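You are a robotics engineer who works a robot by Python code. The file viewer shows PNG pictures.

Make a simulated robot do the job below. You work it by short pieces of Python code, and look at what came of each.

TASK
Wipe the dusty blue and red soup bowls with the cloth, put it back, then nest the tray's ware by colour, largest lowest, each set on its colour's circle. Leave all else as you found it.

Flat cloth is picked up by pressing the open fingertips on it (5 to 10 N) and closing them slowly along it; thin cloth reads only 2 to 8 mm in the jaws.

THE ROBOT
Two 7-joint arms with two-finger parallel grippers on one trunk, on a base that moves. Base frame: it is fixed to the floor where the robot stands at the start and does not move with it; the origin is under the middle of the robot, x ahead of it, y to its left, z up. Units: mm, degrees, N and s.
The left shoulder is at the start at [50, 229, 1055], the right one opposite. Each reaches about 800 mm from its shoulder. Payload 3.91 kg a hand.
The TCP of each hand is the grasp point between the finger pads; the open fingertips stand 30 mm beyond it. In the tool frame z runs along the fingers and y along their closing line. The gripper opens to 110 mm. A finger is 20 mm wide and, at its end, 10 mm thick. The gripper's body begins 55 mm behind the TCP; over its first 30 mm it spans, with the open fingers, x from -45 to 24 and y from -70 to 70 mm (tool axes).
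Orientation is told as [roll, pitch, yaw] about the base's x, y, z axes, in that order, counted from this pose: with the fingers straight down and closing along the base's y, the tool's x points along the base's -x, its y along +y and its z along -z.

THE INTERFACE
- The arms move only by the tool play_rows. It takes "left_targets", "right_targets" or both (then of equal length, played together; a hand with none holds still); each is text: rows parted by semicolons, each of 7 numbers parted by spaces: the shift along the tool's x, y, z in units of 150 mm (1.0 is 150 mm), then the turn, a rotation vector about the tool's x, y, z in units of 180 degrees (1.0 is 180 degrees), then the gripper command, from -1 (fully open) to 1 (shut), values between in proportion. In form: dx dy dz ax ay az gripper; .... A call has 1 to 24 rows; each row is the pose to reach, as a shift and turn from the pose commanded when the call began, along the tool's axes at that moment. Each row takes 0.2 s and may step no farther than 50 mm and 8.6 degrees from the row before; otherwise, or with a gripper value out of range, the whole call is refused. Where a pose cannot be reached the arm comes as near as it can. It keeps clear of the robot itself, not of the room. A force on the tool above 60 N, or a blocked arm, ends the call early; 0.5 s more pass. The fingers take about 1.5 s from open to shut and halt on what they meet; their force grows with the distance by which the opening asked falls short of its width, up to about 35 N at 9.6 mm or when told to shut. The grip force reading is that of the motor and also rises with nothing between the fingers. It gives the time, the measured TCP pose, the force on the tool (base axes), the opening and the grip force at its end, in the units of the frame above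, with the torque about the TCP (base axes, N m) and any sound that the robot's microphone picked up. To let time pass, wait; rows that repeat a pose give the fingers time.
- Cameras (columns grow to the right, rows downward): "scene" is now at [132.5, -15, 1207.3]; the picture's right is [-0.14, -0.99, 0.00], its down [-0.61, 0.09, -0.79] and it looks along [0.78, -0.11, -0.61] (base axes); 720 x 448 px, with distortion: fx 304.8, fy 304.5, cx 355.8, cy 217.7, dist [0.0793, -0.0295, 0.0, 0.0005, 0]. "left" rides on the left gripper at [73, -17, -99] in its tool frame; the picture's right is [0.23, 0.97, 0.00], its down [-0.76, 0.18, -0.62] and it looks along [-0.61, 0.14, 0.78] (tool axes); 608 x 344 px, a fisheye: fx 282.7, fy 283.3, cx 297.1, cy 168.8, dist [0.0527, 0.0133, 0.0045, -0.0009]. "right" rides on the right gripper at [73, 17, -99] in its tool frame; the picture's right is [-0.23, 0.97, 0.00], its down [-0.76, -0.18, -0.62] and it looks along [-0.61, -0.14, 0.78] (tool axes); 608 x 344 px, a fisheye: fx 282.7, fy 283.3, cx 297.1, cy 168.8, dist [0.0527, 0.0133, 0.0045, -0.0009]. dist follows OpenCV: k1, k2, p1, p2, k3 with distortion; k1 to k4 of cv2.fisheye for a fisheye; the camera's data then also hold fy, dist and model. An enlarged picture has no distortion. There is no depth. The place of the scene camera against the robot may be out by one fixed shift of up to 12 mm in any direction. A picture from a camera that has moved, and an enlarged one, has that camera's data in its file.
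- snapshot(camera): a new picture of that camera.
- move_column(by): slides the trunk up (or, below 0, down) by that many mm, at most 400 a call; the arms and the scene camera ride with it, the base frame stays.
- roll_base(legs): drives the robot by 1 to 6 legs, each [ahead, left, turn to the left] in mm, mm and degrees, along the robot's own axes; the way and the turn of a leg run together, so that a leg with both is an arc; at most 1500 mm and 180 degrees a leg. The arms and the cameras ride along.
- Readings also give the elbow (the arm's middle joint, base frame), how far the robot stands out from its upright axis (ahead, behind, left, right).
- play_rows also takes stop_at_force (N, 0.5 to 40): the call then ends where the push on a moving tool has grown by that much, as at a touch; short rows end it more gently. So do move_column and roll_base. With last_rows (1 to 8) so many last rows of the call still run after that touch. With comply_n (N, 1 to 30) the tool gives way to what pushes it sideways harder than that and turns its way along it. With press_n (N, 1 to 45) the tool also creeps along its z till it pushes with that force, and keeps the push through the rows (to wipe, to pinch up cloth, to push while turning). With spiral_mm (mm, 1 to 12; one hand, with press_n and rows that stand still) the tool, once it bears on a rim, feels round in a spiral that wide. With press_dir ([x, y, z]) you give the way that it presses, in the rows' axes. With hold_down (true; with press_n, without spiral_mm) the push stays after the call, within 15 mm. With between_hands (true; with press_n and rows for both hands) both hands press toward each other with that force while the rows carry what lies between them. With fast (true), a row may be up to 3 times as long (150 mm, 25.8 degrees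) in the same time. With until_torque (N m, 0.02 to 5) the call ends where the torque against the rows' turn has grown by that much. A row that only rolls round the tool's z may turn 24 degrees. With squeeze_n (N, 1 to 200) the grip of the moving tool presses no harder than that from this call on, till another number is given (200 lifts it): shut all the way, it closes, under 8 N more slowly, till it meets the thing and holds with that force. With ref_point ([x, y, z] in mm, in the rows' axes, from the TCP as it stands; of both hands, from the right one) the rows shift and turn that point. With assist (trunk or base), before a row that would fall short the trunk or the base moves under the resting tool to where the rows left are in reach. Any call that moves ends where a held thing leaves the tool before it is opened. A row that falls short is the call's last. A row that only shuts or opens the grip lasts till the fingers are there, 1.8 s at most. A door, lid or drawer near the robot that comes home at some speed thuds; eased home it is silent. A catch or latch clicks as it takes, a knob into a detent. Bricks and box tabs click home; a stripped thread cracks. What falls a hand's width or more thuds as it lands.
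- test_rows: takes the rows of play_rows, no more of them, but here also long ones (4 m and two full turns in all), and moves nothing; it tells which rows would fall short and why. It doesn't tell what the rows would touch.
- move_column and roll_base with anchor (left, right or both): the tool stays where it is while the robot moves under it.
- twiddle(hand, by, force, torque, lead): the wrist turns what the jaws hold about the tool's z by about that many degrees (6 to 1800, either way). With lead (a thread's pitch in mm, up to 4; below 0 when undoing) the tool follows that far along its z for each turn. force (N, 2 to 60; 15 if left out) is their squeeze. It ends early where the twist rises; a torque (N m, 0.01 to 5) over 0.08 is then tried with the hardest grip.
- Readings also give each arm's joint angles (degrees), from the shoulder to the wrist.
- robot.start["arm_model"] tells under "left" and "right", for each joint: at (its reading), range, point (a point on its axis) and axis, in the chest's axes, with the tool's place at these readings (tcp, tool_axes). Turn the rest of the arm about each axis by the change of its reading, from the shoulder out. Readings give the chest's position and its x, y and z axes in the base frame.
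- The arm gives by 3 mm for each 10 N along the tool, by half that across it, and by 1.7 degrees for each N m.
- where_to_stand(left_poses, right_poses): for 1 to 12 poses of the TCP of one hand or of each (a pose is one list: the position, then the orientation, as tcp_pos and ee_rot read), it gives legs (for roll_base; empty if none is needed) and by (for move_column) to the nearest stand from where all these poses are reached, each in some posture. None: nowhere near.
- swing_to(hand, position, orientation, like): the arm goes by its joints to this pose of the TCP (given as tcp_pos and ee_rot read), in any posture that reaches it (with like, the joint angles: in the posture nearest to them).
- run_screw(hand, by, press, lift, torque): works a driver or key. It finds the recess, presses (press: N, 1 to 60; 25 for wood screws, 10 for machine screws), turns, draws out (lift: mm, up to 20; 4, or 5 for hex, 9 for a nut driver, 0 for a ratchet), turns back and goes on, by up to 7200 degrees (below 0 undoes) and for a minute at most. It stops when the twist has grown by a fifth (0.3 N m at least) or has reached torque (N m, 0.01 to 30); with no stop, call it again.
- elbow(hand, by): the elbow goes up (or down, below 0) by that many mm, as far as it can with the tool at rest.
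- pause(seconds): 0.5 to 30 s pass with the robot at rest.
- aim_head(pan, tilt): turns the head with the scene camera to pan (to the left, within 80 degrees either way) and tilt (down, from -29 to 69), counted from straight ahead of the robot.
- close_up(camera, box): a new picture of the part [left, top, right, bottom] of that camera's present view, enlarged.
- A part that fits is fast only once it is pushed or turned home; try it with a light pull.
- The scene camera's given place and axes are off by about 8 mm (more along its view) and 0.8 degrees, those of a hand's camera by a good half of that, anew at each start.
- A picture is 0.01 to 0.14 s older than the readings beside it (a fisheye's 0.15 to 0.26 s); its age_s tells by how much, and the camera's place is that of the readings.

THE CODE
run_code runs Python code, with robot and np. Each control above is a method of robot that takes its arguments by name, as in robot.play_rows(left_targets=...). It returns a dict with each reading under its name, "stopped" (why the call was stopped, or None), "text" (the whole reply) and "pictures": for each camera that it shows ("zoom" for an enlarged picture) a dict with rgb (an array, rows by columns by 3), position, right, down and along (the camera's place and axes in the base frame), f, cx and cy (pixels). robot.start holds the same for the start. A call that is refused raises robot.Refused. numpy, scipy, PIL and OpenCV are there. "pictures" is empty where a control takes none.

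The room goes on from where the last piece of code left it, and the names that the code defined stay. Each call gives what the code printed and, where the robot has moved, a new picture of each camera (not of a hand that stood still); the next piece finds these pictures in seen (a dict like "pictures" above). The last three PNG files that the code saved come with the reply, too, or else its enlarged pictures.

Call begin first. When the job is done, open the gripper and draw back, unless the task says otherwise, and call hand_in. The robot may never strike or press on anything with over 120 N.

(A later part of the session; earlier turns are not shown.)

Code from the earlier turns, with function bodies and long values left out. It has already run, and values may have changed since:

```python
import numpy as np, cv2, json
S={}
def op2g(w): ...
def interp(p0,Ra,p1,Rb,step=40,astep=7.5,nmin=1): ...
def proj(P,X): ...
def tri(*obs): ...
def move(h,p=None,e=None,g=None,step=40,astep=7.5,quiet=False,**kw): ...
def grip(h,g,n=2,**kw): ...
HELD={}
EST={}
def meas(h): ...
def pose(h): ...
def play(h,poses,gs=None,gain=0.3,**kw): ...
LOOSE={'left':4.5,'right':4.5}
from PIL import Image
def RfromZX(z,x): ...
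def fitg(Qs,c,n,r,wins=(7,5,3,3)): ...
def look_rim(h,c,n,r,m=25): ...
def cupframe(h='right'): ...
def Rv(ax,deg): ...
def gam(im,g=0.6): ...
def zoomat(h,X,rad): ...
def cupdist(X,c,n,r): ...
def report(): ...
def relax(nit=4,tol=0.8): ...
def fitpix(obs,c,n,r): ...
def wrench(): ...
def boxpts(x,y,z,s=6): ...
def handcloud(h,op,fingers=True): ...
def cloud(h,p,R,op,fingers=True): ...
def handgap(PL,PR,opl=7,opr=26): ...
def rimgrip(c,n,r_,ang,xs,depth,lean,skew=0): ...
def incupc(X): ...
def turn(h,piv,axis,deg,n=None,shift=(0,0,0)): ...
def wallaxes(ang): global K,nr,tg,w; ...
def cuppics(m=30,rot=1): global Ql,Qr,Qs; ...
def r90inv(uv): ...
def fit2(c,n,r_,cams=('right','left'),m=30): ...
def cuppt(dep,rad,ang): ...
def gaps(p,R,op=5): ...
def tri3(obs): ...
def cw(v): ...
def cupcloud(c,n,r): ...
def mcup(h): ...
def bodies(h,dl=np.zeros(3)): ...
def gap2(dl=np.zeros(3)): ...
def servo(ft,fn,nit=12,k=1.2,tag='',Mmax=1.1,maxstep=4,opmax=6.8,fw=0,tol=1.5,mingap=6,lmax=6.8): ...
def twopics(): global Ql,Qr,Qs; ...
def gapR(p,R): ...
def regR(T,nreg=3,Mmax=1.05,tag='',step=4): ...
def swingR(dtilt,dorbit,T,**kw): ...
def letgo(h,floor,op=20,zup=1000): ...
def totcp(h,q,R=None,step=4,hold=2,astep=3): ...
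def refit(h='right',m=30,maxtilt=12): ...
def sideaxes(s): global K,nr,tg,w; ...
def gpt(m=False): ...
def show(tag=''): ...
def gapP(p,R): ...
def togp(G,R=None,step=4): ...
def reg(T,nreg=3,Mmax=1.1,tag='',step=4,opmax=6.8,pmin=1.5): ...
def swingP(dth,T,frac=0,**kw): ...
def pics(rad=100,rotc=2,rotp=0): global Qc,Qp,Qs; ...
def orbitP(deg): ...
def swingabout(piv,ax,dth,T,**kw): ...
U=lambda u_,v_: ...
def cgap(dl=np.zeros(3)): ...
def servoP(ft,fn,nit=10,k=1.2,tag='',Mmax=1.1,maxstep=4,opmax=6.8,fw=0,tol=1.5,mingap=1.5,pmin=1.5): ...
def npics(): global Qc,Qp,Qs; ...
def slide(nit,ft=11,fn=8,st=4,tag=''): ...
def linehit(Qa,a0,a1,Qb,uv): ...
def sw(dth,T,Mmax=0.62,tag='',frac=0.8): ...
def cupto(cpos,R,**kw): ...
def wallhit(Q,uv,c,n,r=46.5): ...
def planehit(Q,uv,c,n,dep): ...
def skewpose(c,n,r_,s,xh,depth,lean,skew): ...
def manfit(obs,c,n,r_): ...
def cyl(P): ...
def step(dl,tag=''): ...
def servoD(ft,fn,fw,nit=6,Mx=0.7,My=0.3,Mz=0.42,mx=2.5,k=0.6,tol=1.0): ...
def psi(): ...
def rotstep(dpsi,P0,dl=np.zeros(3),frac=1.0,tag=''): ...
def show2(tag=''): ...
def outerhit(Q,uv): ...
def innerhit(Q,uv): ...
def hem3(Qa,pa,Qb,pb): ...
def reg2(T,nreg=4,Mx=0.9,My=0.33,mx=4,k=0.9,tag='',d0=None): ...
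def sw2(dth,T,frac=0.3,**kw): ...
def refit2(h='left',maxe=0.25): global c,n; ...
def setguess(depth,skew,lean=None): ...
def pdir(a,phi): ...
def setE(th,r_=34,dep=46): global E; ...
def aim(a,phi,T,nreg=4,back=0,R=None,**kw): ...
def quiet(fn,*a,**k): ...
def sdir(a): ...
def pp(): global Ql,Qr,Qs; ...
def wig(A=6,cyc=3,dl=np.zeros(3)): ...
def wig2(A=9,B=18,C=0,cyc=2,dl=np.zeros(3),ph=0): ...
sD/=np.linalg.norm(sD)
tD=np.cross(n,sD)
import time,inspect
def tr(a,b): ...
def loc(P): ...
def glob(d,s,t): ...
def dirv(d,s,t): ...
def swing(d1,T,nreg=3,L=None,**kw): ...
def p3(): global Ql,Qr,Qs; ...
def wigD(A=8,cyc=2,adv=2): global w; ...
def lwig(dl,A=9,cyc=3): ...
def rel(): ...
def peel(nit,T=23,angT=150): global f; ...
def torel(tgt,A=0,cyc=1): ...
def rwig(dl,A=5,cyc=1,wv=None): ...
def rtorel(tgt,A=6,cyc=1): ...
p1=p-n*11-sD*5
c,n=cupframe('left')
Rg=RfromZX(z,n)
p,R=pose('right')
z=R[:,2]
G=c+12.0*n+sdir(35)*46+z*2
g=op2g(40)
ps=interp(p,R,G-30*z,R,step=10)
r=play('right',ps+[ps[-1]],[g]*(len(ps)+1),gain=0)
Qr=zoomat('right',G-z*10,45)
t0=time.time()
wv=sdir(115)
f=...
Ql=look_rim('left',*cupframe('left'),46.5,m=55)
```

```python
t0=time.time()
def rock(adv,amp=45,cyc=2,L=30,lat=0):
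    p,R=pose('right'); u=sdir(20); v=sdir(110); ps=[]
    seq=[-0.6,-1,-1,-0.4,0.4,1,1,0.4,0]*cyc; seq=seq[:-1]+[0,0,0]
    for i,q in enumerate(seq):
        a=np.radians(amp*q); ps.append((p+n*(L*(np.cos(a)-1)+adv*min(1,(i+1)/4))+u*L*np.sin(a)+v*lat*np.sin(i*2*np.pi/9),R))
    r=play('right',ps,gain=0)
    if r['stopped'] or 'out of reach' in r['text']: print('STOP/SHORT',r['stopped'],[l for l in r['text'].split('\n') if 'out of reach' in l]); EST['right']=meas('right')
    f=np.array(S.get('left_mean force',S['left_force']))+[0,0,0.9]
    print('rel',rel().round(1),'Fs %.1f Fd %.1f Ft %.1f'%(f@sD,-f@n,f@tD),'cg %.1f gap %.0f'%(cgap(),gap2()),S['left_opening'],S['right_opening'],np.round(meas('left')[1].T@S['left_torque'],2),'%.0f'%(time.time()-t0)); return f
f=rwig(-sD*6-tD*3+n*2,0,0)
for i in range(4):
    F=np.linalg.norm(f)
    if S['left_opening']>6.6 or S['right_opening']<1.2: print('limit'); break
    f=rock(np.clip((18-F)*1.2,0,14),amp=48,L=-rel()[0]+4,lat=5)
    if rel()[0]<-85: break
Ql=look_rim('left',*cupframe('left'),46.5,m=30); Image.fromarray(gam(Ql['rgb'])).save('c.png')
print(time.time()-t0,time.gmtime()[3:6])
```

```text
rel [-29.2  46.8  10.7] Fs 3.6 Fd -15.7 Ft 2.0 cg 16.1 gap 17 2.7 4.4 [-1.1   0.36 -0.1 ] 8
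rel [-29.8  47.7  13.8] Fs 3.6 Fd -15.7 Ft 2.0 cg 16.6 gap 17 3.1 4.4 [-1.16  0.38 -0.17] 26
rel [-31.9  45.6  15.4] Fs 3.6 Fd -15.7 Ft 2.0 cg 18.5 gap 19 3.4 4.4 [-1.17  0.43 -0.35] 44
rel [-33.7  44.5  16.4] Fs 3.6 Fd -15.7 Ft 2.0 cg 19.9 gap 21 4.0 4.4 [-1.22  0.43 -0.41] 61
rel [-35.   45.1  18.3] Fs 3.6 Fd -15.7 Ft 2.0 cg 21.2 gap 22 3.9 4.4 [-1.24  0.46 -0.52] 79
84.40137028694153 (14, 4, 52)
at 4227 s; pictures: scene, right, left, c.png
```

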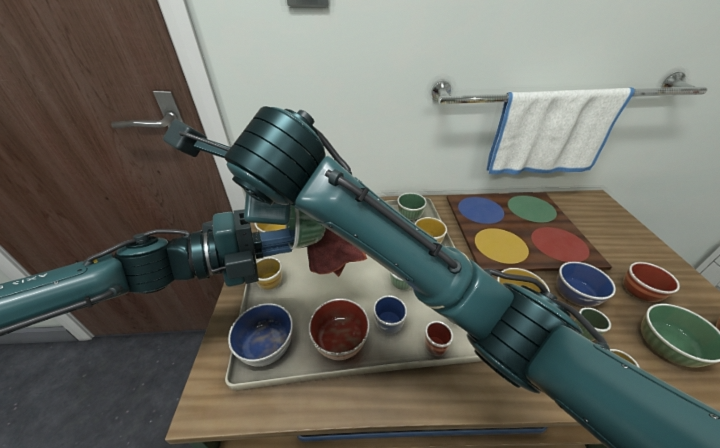

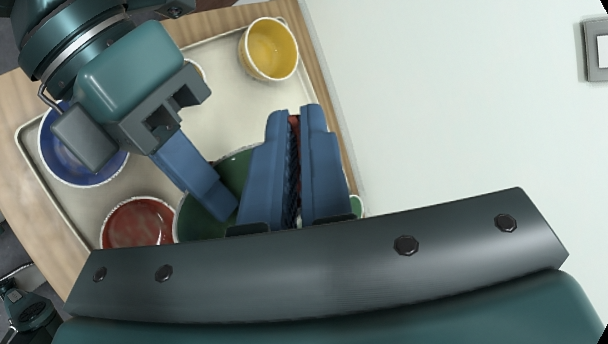

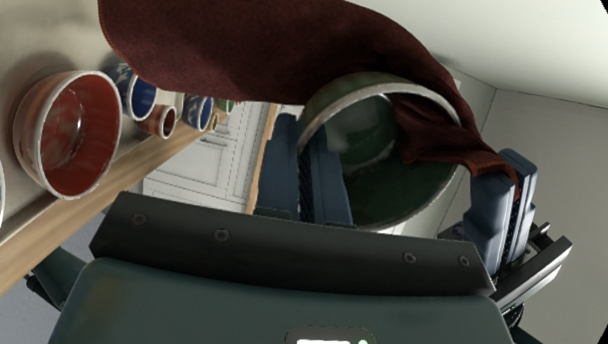

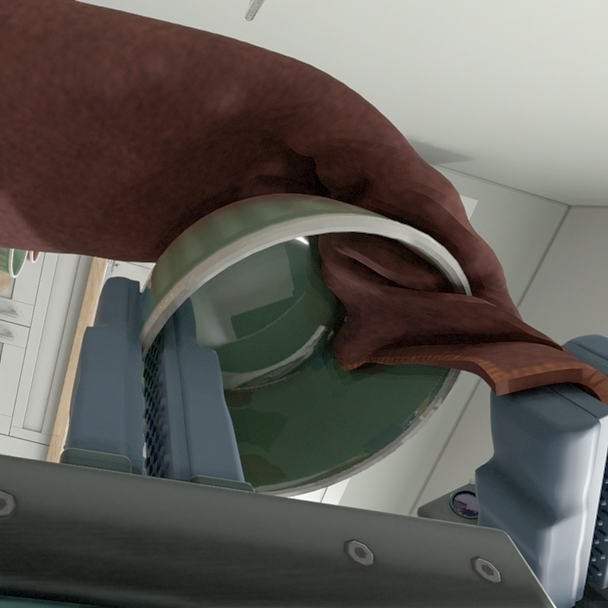

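```python
t0=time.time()
p,R=pose('right'); g=op2g(30); p1=p-n*24
play('right',[(p1,R)]*3+[(p1,R)]*2+[(p1-R[:,2]*d+n*3,R) for d in (15,40,70,75)],[1,1,1]+[g]*6,gain=0)
LOOSE['left']=7;LOOSE['right']=4.5;EST['left']=meas('left');EST['right']=meas('right')
refit2()
sD=-(meas('left')[0]-c); sD=sD-n*(sD@n); sD/=np.linalg.norm(sD); t_=np.cross(sD,n); tD=t_*np.sign(t_[0]); print(c,n,sD,tD)
z=sdir(115); Rg=RfromZX(z,n); G=glob(66,35,5)
move('right',G-z*(30+60),Rg); print(S['right_joint angles'],cgap(),gap2())
Qr=zoomat('right',G,60); Image.fromarray(gam(Qr['rgb'])).save('b.png')
Qs=zoomat('scene',G,70); Image.fromarray(gam(Qs['rgb'])).save('a.png')
print([np.round(proj(Q,G)) for Q in (Qr,Qs)],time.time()-t0,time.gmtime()[3:6])
```

```text
refit shift 2.4 tilt 2.7 27 0.02
tip dep 36.0 r 39.5 az 176 skew 5.7
[ 657.23    7.69 1031.61] [-0.16  0.94  0.3 ] [ 0.09 -0.29  0.95] [ 0.98  0.18 -0.04]
right p=[599.9, -91.5, 1085.3] rot=[62.7, 17.1, -80.8] F=[0.0, 0.4, 0.8] open=30.2 gf=0.1
[41.4, 15.9, -51.8, 133.8, 4.8, -93.0, 152.3] 31.206374570793837 35.67537885932603
[array([[307., 313.]]), array([[362., 228.]])] 31.9427227973938 (14, 6, 11)
at 4231 s; pictures: scene, right, left, b.png, a.png
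```

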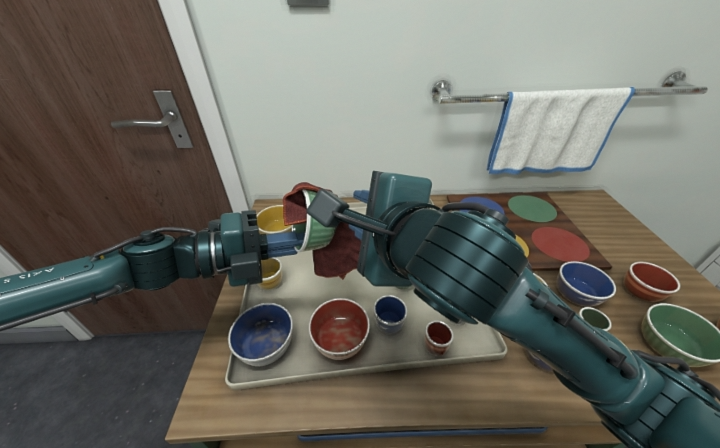

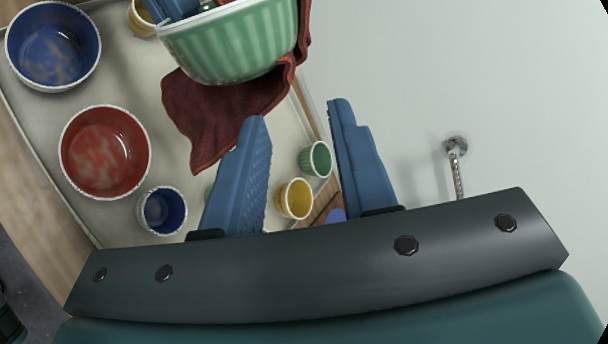

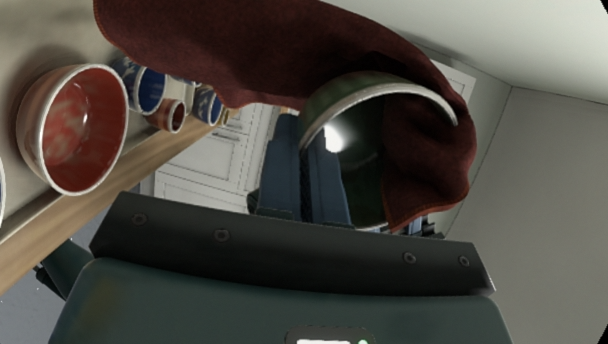

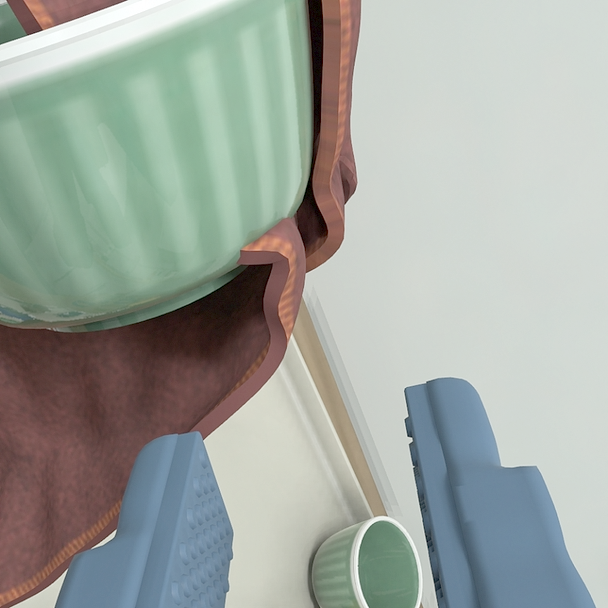

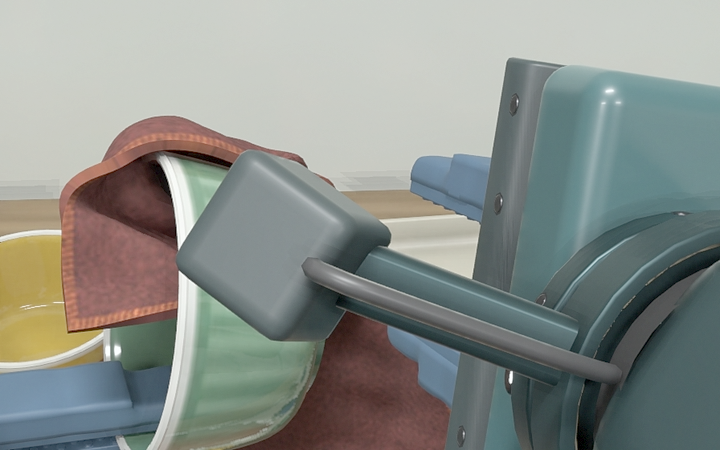

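```python
t0=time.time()
print(outerhit(Qr,(245,255)))
p,R=pose('right'); z=R[:,2]
G2=glob(66,31,5)+z*22
ps=interp(p,R,G2-30*z,R,step=15)
r=play('right',ps+[ps[-1]],gain=0); print(r['stopped'],S['right_force'],cgap(),gap2())
Qr=zoomat('right',G2-z*15,45); Image.fromarray(gam(Qr['rgb'])).save('a.png')
grip('right',1.0,n=2,squeeze_n=35); print(S['right_opening'],S['right_grasp_force'],S['right_force'])
Qr=zoomat('right',G2-z*15,45); Image.fromarray(gam(Qr['rgb'])).save('b.png')
print(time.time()-t0,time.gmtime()[3:6])
```

```text
dep 48.8 r 32.2 az -13
None [-0.3, -0.3, -1.2] 3.7925122156635354 4.034639303398523
3.2 35.3 [0.7, -0.6, -0.3]
26.861210107803345 (14, 6, 51)
at 4235 s; pictures: scene, right, a.png, b.png
```

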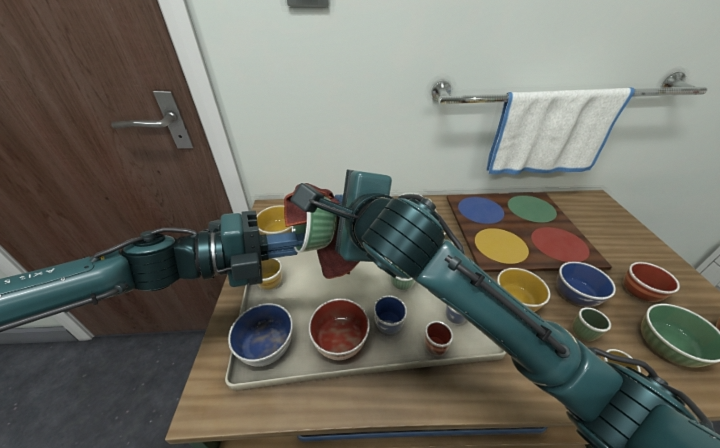

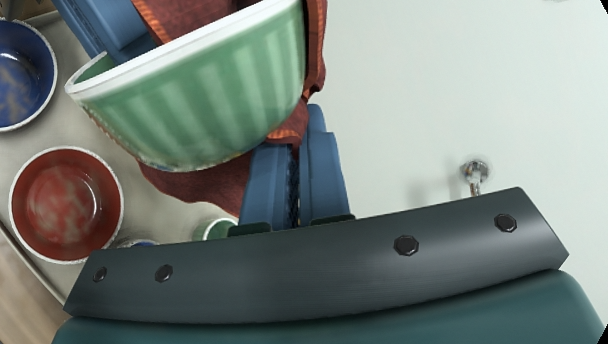

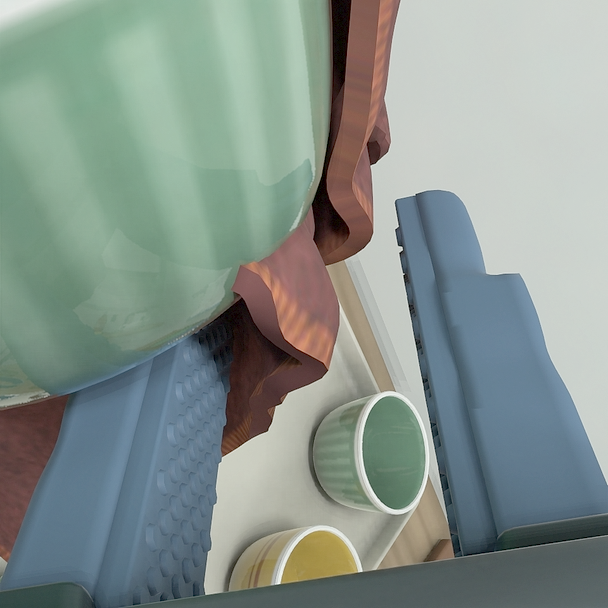

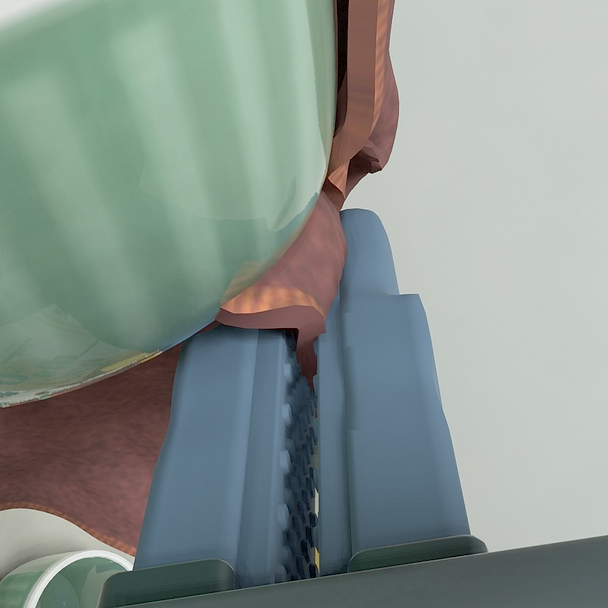

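```python
t0=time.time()
GP=np.array([0,0,12.]); LOOSE['left']=60;LOOSE['right']=60
print(rel())
def tq(): return meas('left')[1].T@np.array(S['left_torque'])
def follow(path,Fm=16,Mz=0.6,My=0.45,A=6,maxn=9):
    global f
    i=0; stuck=0; k=0
    while i<len(path) and stuck<3 and k<maxn:
        k+=1; d=np.array(path[i],float)-rel(); M=tq(); hard=np.linalg.norm(f)>Fm or abs(M[2])>Mz or abs(M[1])>My
        if hard: d*=min(1,2/np.linalg.norm(d)); stuck+=1
        else: stuck=0; d*=min(1,13/np.linalg.norm(d))
        dl=-d[0]*n+d[1]*sD+d[2]*tD
        r_=rel(); u=r_[1]*sD+r_[2]*tD; u/=np.linalg.norm(u); wv=(u+n*0.0)
        j=0
        while cgap(dl)<2.5 and j<8: dl=dl+(u-n*0.5)*1.5; j+=1
        f=rwig(dl,A,2 if hard else 1,wv)
        if np.linalg.norm(np.array(path[i])-rel())<9: i+=1
        if S['right_opening']<1.2 or S['left_opening']>6.5: print('limit'); break
    return i
f=np.zeros(3)
follow([(66,40,-6),(63,44,-20),(58,45,-34),(50,43,-47),(38,40,-57)],maxn=7)
Qr=zoomat('right',glob(40,25,-15),55); Image.fromarray(gam(Qr['rgb'])).save('b.png')
print(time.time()-t0,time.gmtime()[3:6])
```

```text
[67.36 31.38 10.67]
rel [68.7 36.9 -0.7] Fs -0.3 Fd -1.6 Ft -2.2 cg 5.6 gap 6 2.8 3.2 [-0.08 -0.04  0.12] 19
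rel [65.6 40.8 -6.6] Fs 1.1 Fd -2.6 Ft -6.2 cg 3.1 gap 4 2.7 3.2 [-0.26 -0.34  0.4 ] 37
rel [ 64.7  42.4 -15.4] Fs 2.2 Fd -4.1 Ft -12.0 cg 2.8 gap 3 3.2 3.3 [-0.52 -0.61  0.75] 57
rel [ 64.2  43.  -19. ] Fs 3.5 Fd -3.4 Ft -12.2 cg 2.4 gap 3 4.0 3.3 [-0.45 -0.64  0.76] 80
rel [ 64.3  43.1 -18.7] Fs 4.9 Fd -2.9 Ft -12.7 cg 2.7 gap 4 3.8 3.3 [-0.47 -0.66  0.79] 99
rel [ 64.9  43.6 -23.1] Fs 5.7 Fd -2.7 Ft -13.1 cg 3.8 gap 4 4.7 3.3 [-0.47 -0.67  0.79] 117
122.81880760192871 (14, 9, 17)
at 4254 s; pictures: scene, right, left, b.png
```

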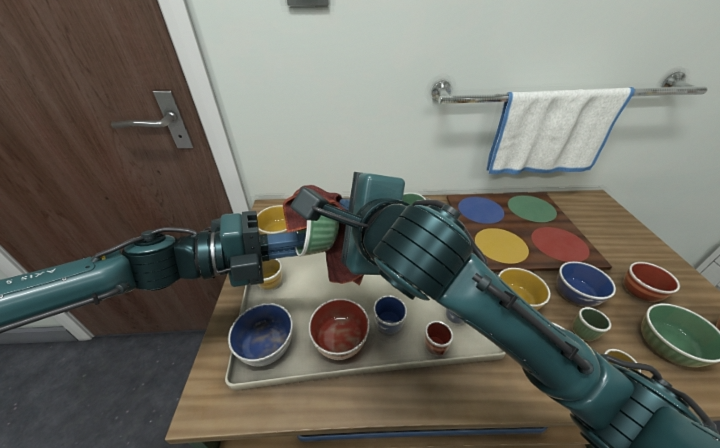

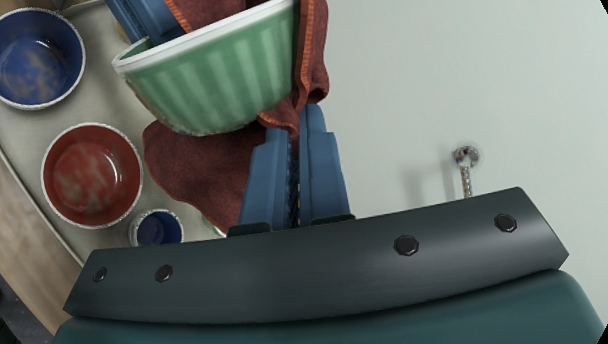

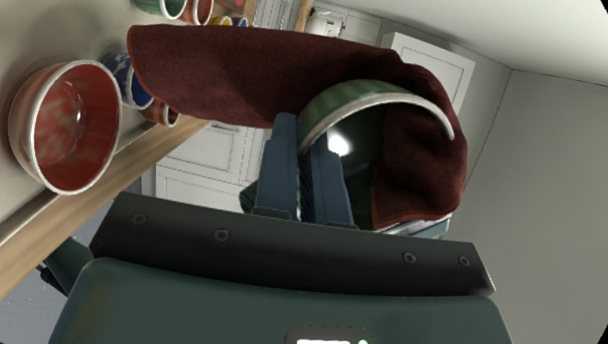

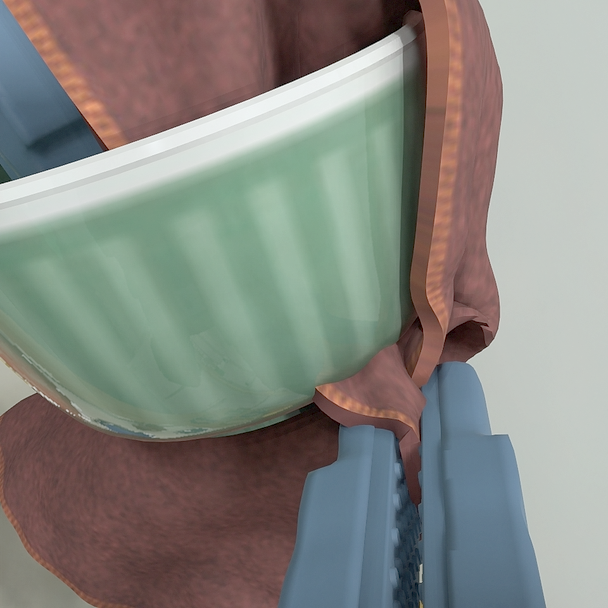

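```python
t0=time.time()
f=rwig(tD*34-sD*3-n*2,0,0)
def refit3():
    global c,n,sD,tD
    h='left'; c0,n0=cupframe(h) if LOOSE['left']<20 else mcup('left')[:2]; Q=look_rim(h,c0,n0,46.5,m=40); Image.fromarray(gam(Q['rgb'])).save('c.png'); p,R=meas(h); best=None
    Hh=HELD[h]; piv=p+R[:,2]*12
    for a in (-20,-10,0,10,20):
        Rr=Rv(R[:,1]*np.radians(a)) if False else __import__('scipy.spatial.transform',fromlist=['Rotation']).Rotation.from_rotvec(R[:,1]*np.radians(a)).as_matrix()
        try: c1,n1,N,e=fitg([Q],piv+Rr@(c0-piv),Rr@n0,46.5,wins=(14,10,7,5,3))
        except Exception as ex: continue
        ang=np.degrees(np.arccos(np.clip(n1@n0,-1,1))); print(a,N,'%.2f'%e,'ang %.0f shift %.0f'%(ang,np.linalg.norm(c1-c0)))
        if ang<35 and e<0.3 and (best is None or N>best[0]): best=(N,c1,n1)
    if best and best[0]>=22: Hh.update(c=R.T@(best[1]-p),n=R.T@best[2])
    c,n=mcup('left')[:2]; sD=c-p; sD=sD-n*(sD@n); sD/=np.linalg.norm(sD); t_=np.cross(sD,n); tD=t_*np.sign(t_[0]); print('tip',cyl(p+30*R[:,2]),'skew %.1f'%np.degrees(np.arcsin(n@R[:,0])),n)
refit3(); print(rel(),cgap())
print(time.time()-t0,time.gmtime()[3:6])
```

```text
rel [64.1 46.2 -3.5] Fs 4.5 Fd 1.1 Ft 1.5 cg 1.3 gap 1 2.9 3.3 [-0.12  0.05 -0.11] 6
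-20 34 0.03 ang 1 shift 2
-10 34 0.03 ang 1 shift 2
0 34 0.03 ang 1 shift 2
10 34 0.03 ang 1 shift 2
20 43 0.19 ang 12 shift 9
tip dep 36.9 r 44.8 az -178 skew -2.7 [-0.31  0.94  0.14]
[ 77.19  32.82 -23.06] 10.082281843189861
12.95534062385559 (14, 10, 4)
at 4256 s; pictures: scene, right, left, c.png
```

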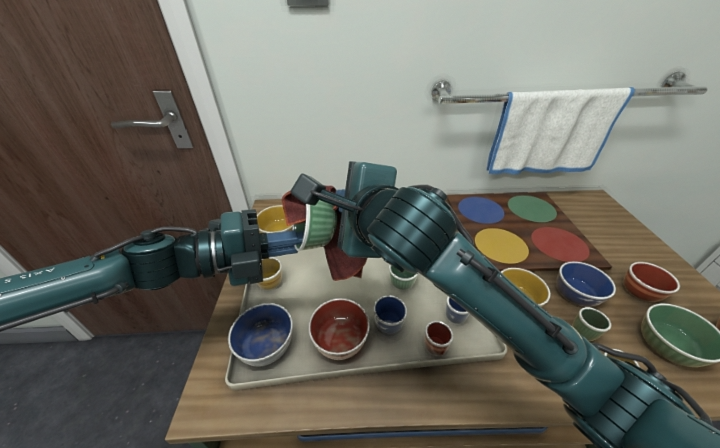

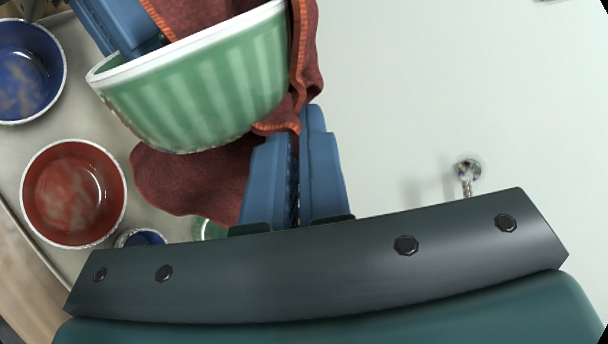

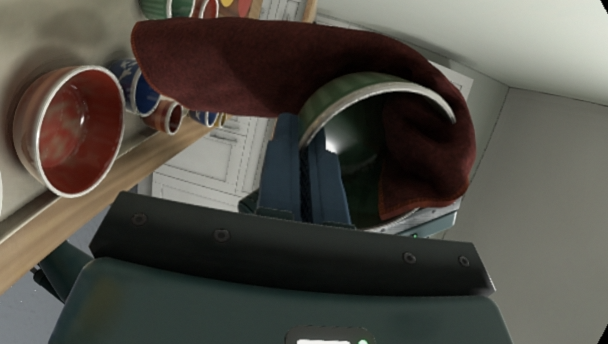

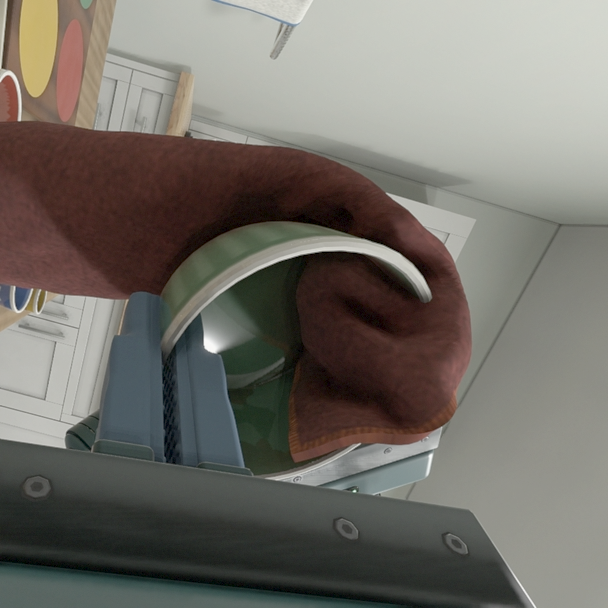

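```python
t0=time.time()
p,R=meas('left'); Q=look_rim('left',np.array([657,8,1031.]),np.array([-0.16,0.94,0.3]),46.5,m=40)
n0=np.array([-0.16,0.94,0.3]); n0/=np.linalg.norm(n0); c0=p+R[:,2]*(-6)+46.5*(np.array([0.09,-0.29,0.95]))
c1,n1,N,e=fitg([Q],c0,n0,46.5,wins=(14,10,7,5,3)); print(c1,n1,N,e)
HELD['left'].update(c=R.T@(c1-p),n=R.T@n1)
c,n=mcup('left')[:2]; sD=c-p; sD=sD-n*(sD@n); sD/=np.linalg.norm(sD); t_=np.cross(sD,n); tD=t_*np.sign(t_[0]); print('tip',cyl(p+30*R[:,2]),rel(),cgap())
if e<0.1:
    for tgt in ((62,52,10),(55,59,12),(48,63,12),(42,65,12)):
        d=np.array(tgt,float)-rel(); dl=-d[0]*n+d[1]*sD+d[2]*tD
        j=0
        while cgap(dl)<1.5 and j<8: dl=dl+sD*1.5; j+=1
        f=rwig(dl,8,1,tD)
        if np.linalg.norm(f)>20 or S['left_opening']>5.5 or S['right_opening']<1.3: break
Qr=zoomat('right',glob(40,35,5),50); Image.fromarray(gam(Qr['rgb'])).save('b.png')
print(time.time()-t0,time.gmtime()[3:6])
```

```text
[ 657.23    8.46 1031.26] [-0.19  0.94  0.29] 34 0.03499762217384483
tip dep 36.9 r 37.6 az 177 [65.27 47.74 -4.66] 1.9349966364873836
rel [63.6 50.   4.3] Fs 9.7 Fd -1.0 Ft 8.7 cg 0.7 gap 2 2.9 3.4 [-0.42  0.47 -0.61] 21
rel [62.  50.4  9.5] Fs 15.0 Fd -6.6 Ft 11.7 cg -0.2 gap 2 3.5 3.6 [-1.02  0.66 -0.78] 30
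35.7556586265564 (14, 10, 55)
at 4262 s; pictures: scene, right, left, b.png
```

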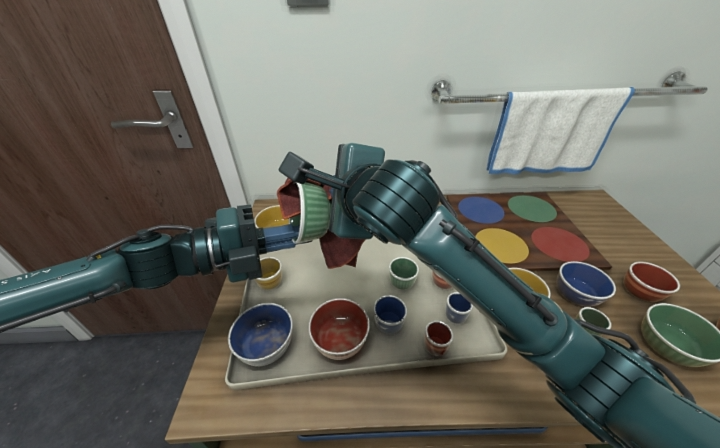

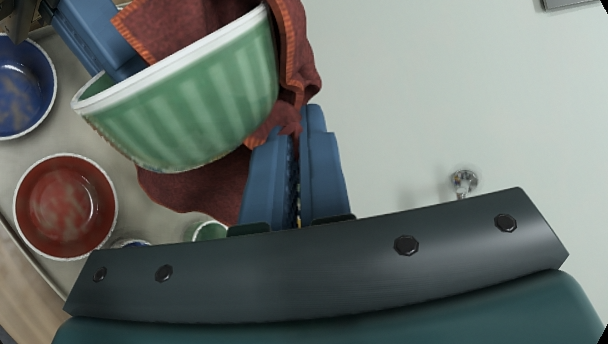

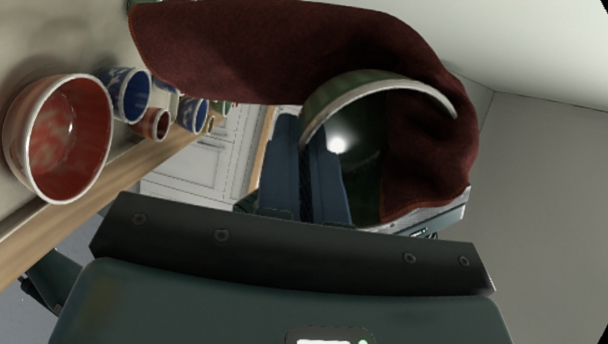

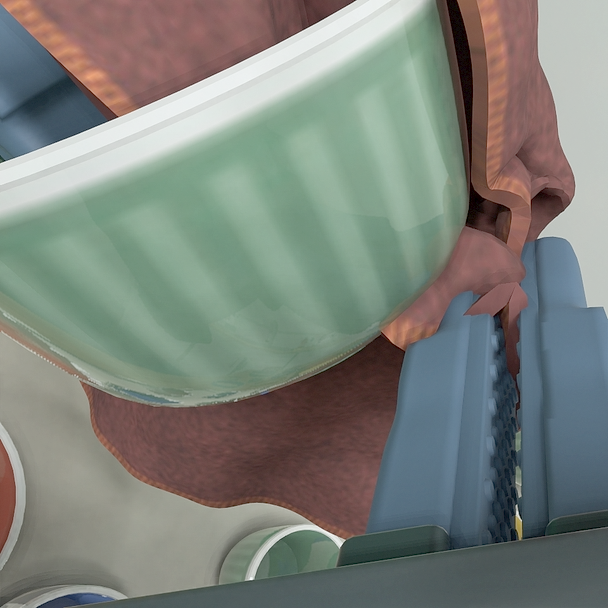

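```python
t0=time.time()
f=rwig(-tD*20+sD*2-n*3,0,0)
def hard(nit,T=38,ang=95,A=9):
    global f
    for it in range(nit):
        want=T*np.array([np.cos(np.radians(ang)),np.sin(np.radians(ang))]); e=want-np.array([-f@n,f@sD]); d=e*0.65; d*=min(1,9/np.linalg.norm(d))
        dl=-d[0]*n+d[1]*sD+np.clip(-(f@tD)*0.8,-5,5)*tD
        f=rwig(dl,A,2 if np.linalg.norm(f)>22 else 1,tD)
        if S['left_opening']>6.3 or S['right_opening']<1.3 or np.linalg.norm(f)>46: print('limit'); break
hard(5)
Qr=zoomat('right',mcup('left')[0]-40*n+35*sD,50); Image.fromarray(gam(Qr['rgb'])).save('b.png')
print(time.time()-t0,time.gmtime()[3:6])
```

```text
rel [61.4 51.6 -1.6] Fs 16.6 Fd -4.9 Ft 1.2 cg -0.3 gap 2 2.8 3.1 [-1.1   0.11 -0.1 ] 7
rel [61.9 56.3 -2. ] Fs 27.8 Fd -4.3 Ft 1.4 cg 2.4 gap 3 2.9 3.9 [-1.4   0.1  -0.05] 16
rel [59.6 56.5 -1.6] Fs 34.2 Fd -3.0 Ft -0.1 cg 0.5 gap 2 2.9 4.0 [-1.47  0.06 -0.04] 31
rel [59.1 58.7 -2.3] Fs 35.5 Fd -2.5 Ft -0.2 cg 0.2 gap 1 2.9 4.0 [-1.56  0.02 -0.02] 48
rel [59.6 59.2 -2.5] Fs 36.3 Fd -2.5 Ft 0.6 cg 0.9 gap 2 3.1 4.1 [-1.55  0.06 -0.07] 65
rel [58.7 59.4 -2.1] Fs 36.9 Fd -3.3 Ft -0.1 cg 0.1 gap 2 2.9 4.1 [-1.55  0.04 -0.01] 82
88.05556583404541 (14, 12, 47)
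at 4280 s; pictures: scene, right, left, b.png
```

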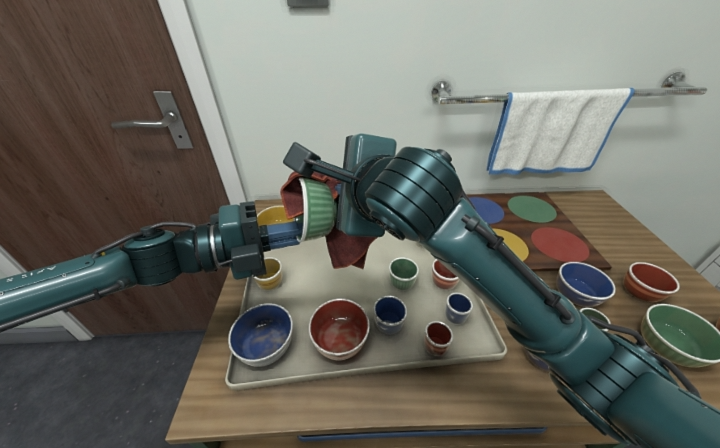

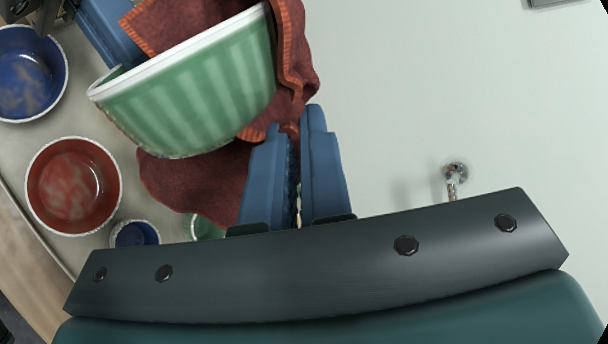

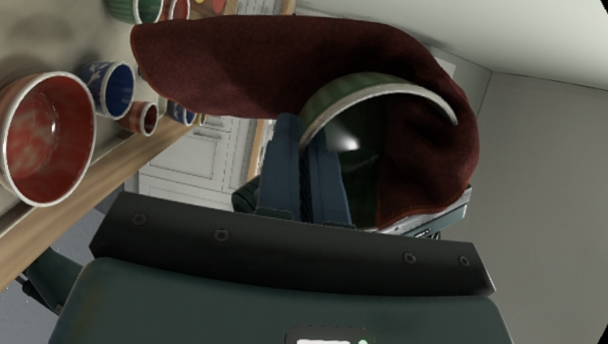

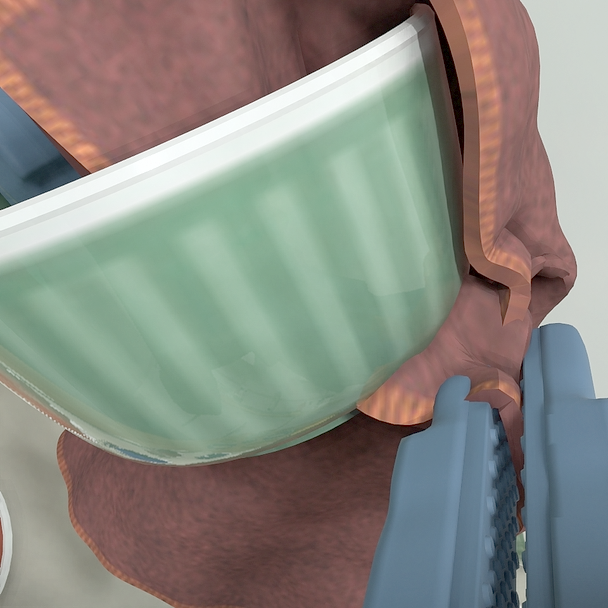

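```python
t0=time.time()
p,R=pose('right'); g=op2g(26); p1=p-sD*21-n*2; z=R[:,2]
r=play('right',[(p1,R)]*3+[(p1,R)]*2+[(p1-z*d+sD*d*0.15,R) for d in (12,35,65,80)],[1,1,1]+[g]*6,gain=0); print(r['stopped'],S['right_force'])
LOOSE['left']=7;LOOSE['right']=4.5;EST['left']=meas('left');EST['right']=meas('right')
c,n=cupframe('left')
z=sdir(118); Rg=RfromZX(z,n); G=c+12.5*n+sdir(28)*44+z*4
move('right',G-z*(30+70),Rg,g=op2g(44)); print(S['right_joint angles'],cgap(),gap2())
Qr=zoomat('right',G-z*20,55); Image.fromarray(gam(Qr['rgb'])).save('a.png')
p,R=pose('right'); ps=interp(p,R,G-30*z,R,step=15)
r=play('right',ps+[ps[-1]],gain=0); print(r['stopped'],S['right_force'],cgap(),gap2())
grip('right',1.0,n=2,squeeze_n=35); print(S['right_opening'],S['right_grasp_force'],S['right_force'])
GP=np.array([0,0,15.]); LOOSE['left']=60;LOOSE['right']=60; print(rel())
f=rwig(n*15+sD*4,6,1,sdir(110))
for i in range(3):
    F=np.linalg.norm(f); 
    if S['left_opening']>6.3 or S['right_opening']<1.2: print('limit'); break
    f=rwig(n*np.clip((16.5-F)*1.3,0,16)+(sD*4 if rel()[1]<55 else 0),14,2,sdir(105))
    if rel()[0]<-85: break
Ql=look_rim('left',*mcup('left')[:2],46.5,m=40); Image.fromarray(gam(Ql['rgb'])).save('c.png')
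print(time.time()-t0,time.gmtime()[3:6])
```

```text
None [0.0, -0.3, -0.4]
right p=[597.6, -16.5, 1116.0] rot=[60.1, 16.9, -79.1] F=[-0.2, 1.0, -0.3] open=43.6 gf=0.3
[47.4, -0.3, -54.0, 124.4, 3.3, -100.6, 150.2] 18.607536869313208 25.092497147213383
None [-0.7, 0.4, 0.0] 2.5899556702625444 2.9537103394001423
3.4 35.0 [0.0, 0.0, -0.4]
[-13.49  43.37  10.94]
rel [-22.9  47.   11.3] Fs 1.2 Fd -4.3 Ft 1.0 cg 11.4 gap 12 2.8 3.4 [-0.27  0.1  -0.07] 38
rel [-33.7  48.3   8.7] Fs 3.0 Fd -10.9 Ft 1.8 cg 21.1 gap 21 2.8 3.7 [-0.75  0.24 -0.05] 52
rel [-33.8  50.8  10.8] Fs 5.0 Fd -15.2 Ft 2.3 cg 20.5 gap 21 2.7 3.7 [-1.05  0.33 -0.07] 65
rel [-35.2  50.4  11.2] Fs 5.7 Fd -15.8 Ft 2.5 cg 21.5 gap 22 2.8 3.7 [-1.11  0.38 -0.03] 79
84.3655846118927 (14, 14, 43)
at 4300 s; pictures: scene, right, left, a.png, c.png
```

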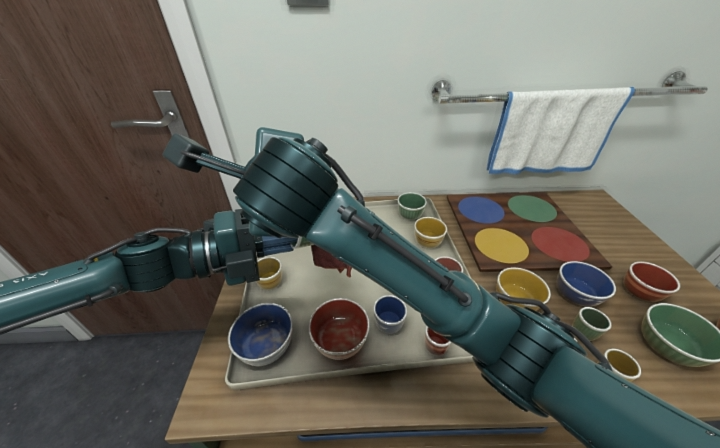

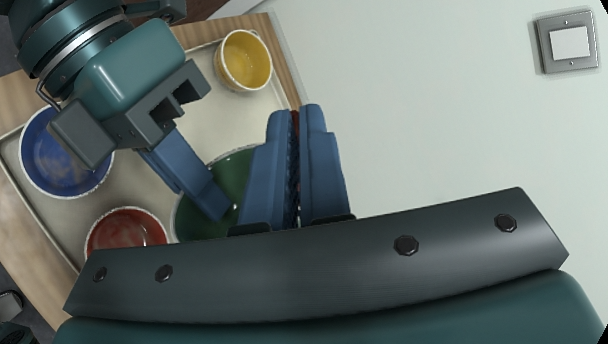

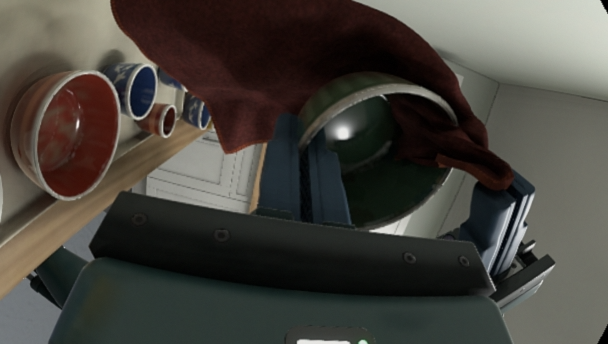

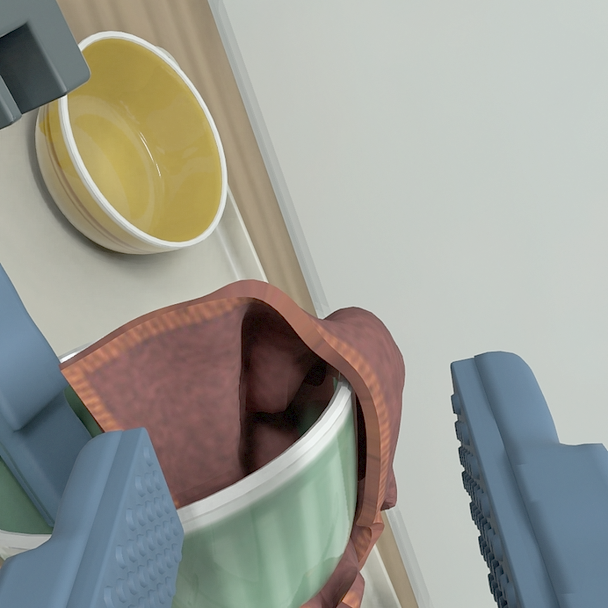

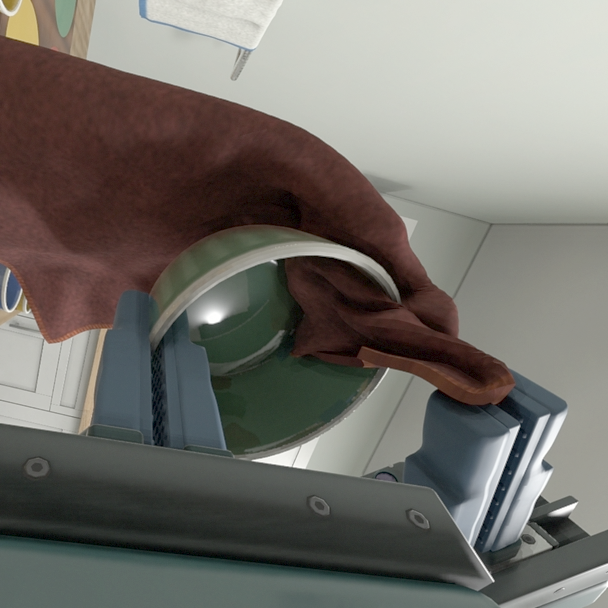

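```python
t0=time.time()
def goto_rel(tgt,A=7,cyc=1,mx=16,wv=None):
    d=np.array(tgt,float)-rel(); d*=min(1,mx/np.linalg.norm(d)); dl=-d[0]*n+d[1]*sD+d[2]*tD
    j=0
    while cgap(dl)<2 and j<8: dl=dl+n*1.5; j+=1
    return rwig(dl,A,cyc,sdir(120) if wv is None else wv)
f=rwig(-n*21-sD*14-tD*3,0,0)
for tgt in ((-20,22,-2),(-19,9,-8),(-19,-2,-14),(-19,-8,-20)):
    f=goto_rel(tgt); M=tq()
    if np.linalg.norm(f)>22 or abs(M[2])>0.72 or abs(M[0])>1.25 or S['left_opening']>5.5 or gap2()<1.5: break
Ql=look_rim('left',*mcup('left')[:2],46.5,m=40); Image.fromarray(gam(Ql['rgb'])).save('c.png')
print(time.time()-t0,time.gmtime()[3:6])
```

```text
rel [-28.5  44.9   8.1] Fs 0.5 Fd -2.5 Ft 0.4 cg 17.1 gap 17 2.5 3.1 [-0.13  0.07 -0.03] 11
rel [-25.4  33.9   3.8] Fs -0.9 Fd -0.8 Ft -0.3 cg 14.2 gap 14 2.5 3.1 [ 0.    0.03 -0.01] 21
rel [-22.4  18.3  -2.7] Fs -1.1 Fd -0.3 Ft -0.1 cg 11.3 gap 11 2.5 3.1 [-0.03 -0.   -0.01] 31
rel [-17.6   8.7  -6.8] Fs -4.6 Fd -1.5 Ft -4.6 cg 6.4 gap 7 2.5 3.1 [-0.01  0.01  0.19] 42
rel [-16.7   0.2 -13.4] Fs -8.0 Fd -3.8 Ft -9.5 cg 5.5 gap 6 2.5 3.5 [-0.14  0.03  0.32] 55
62.28615474700928 (14, 17, 0)
at 4312 s; pictures: scene, right, left, c.png
```

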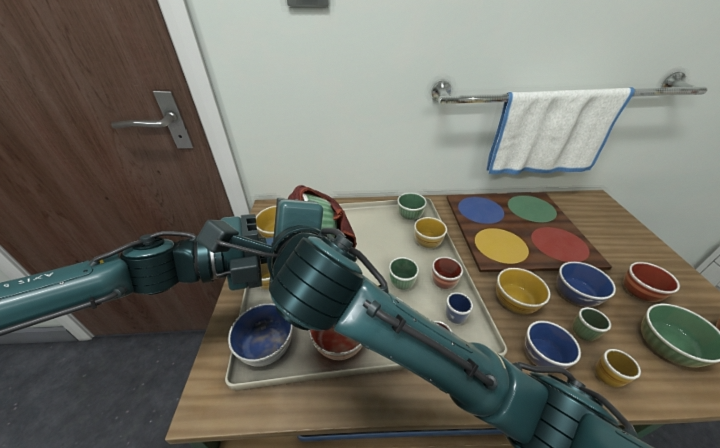

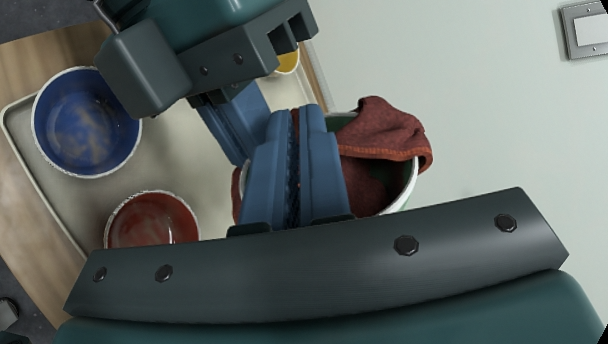

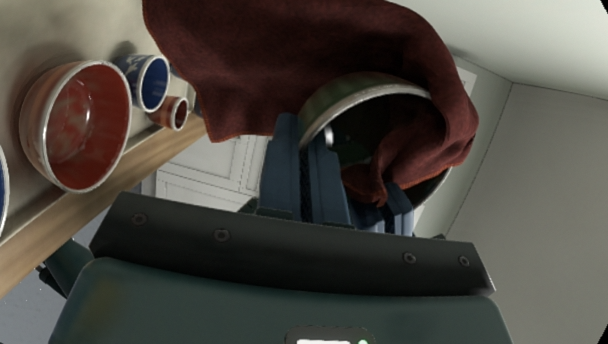

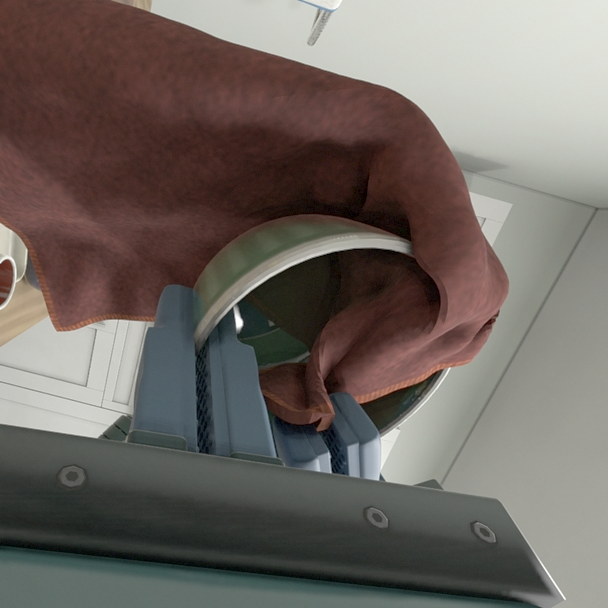

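```python
t0=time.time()
for i in range(4):
    F=np.linalg.norm(f); d=f/F; d=d+n*0.25; dl=d*np.clip((23-F)*0.9,0,10)
    if gap2()<2.5: dl=dl+n*2
    wv=np.cross(n,d); wv/=np.linalg.norm(wv)
    f=rwig(dl,10,2,wv); M=tq()
    if np.linalg.norm(f)>28 or abs(M[2])>0.78 or abs(M[0])>1.25 or S['left_opening']>5.5 or S['right_opening']<1.3: print('limit'); break
Ql=look_rim('left',*mcup('left')[:2],46.5,m=40); Image.fromarray(gam(Ql['rgb'])).save('c.png')
Qr=zoomat('right',mcup('left')[0]+20*sD+15*tD,55); Image.fromarray(gam(Qr['rgb'])).save('b.png')
print(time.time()-t0,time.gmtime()[3:6])
```

```text
rel [-19.5  -5.  -19.2] Fs -10.2 Fd -7.6 Ft -11.9 cg 8.5 gap 5 2.8 3.5 [-0.29  0.03  0.4 ] 24
rel [-17.7  -5.5 -21.6] Fs -12.0 Fd -10.5 Ft -13.1 cg 6.7 gap 5 2.8 3.5 [-0.39  0.04  0.4 ] 55
rel [-19.4  -6.5 -22.2] Fs -12.4 Fd -11.6 Ft -13.3 cg 8.5 gap 5 2.8 3.5 [-0.49 -0.01  0.45] 88
rel [-18.8  -5.2 -21.6] Fs -13.3 Fd -12.7 Ft -13.7 cg 7.9 gap 5 2.9 3.5 [-0.49  0.01  0.52] 115
129.3589427471161 (14, 19, 26)
at 4326 s; pictures: scene, right, left, c.png, b.png
```

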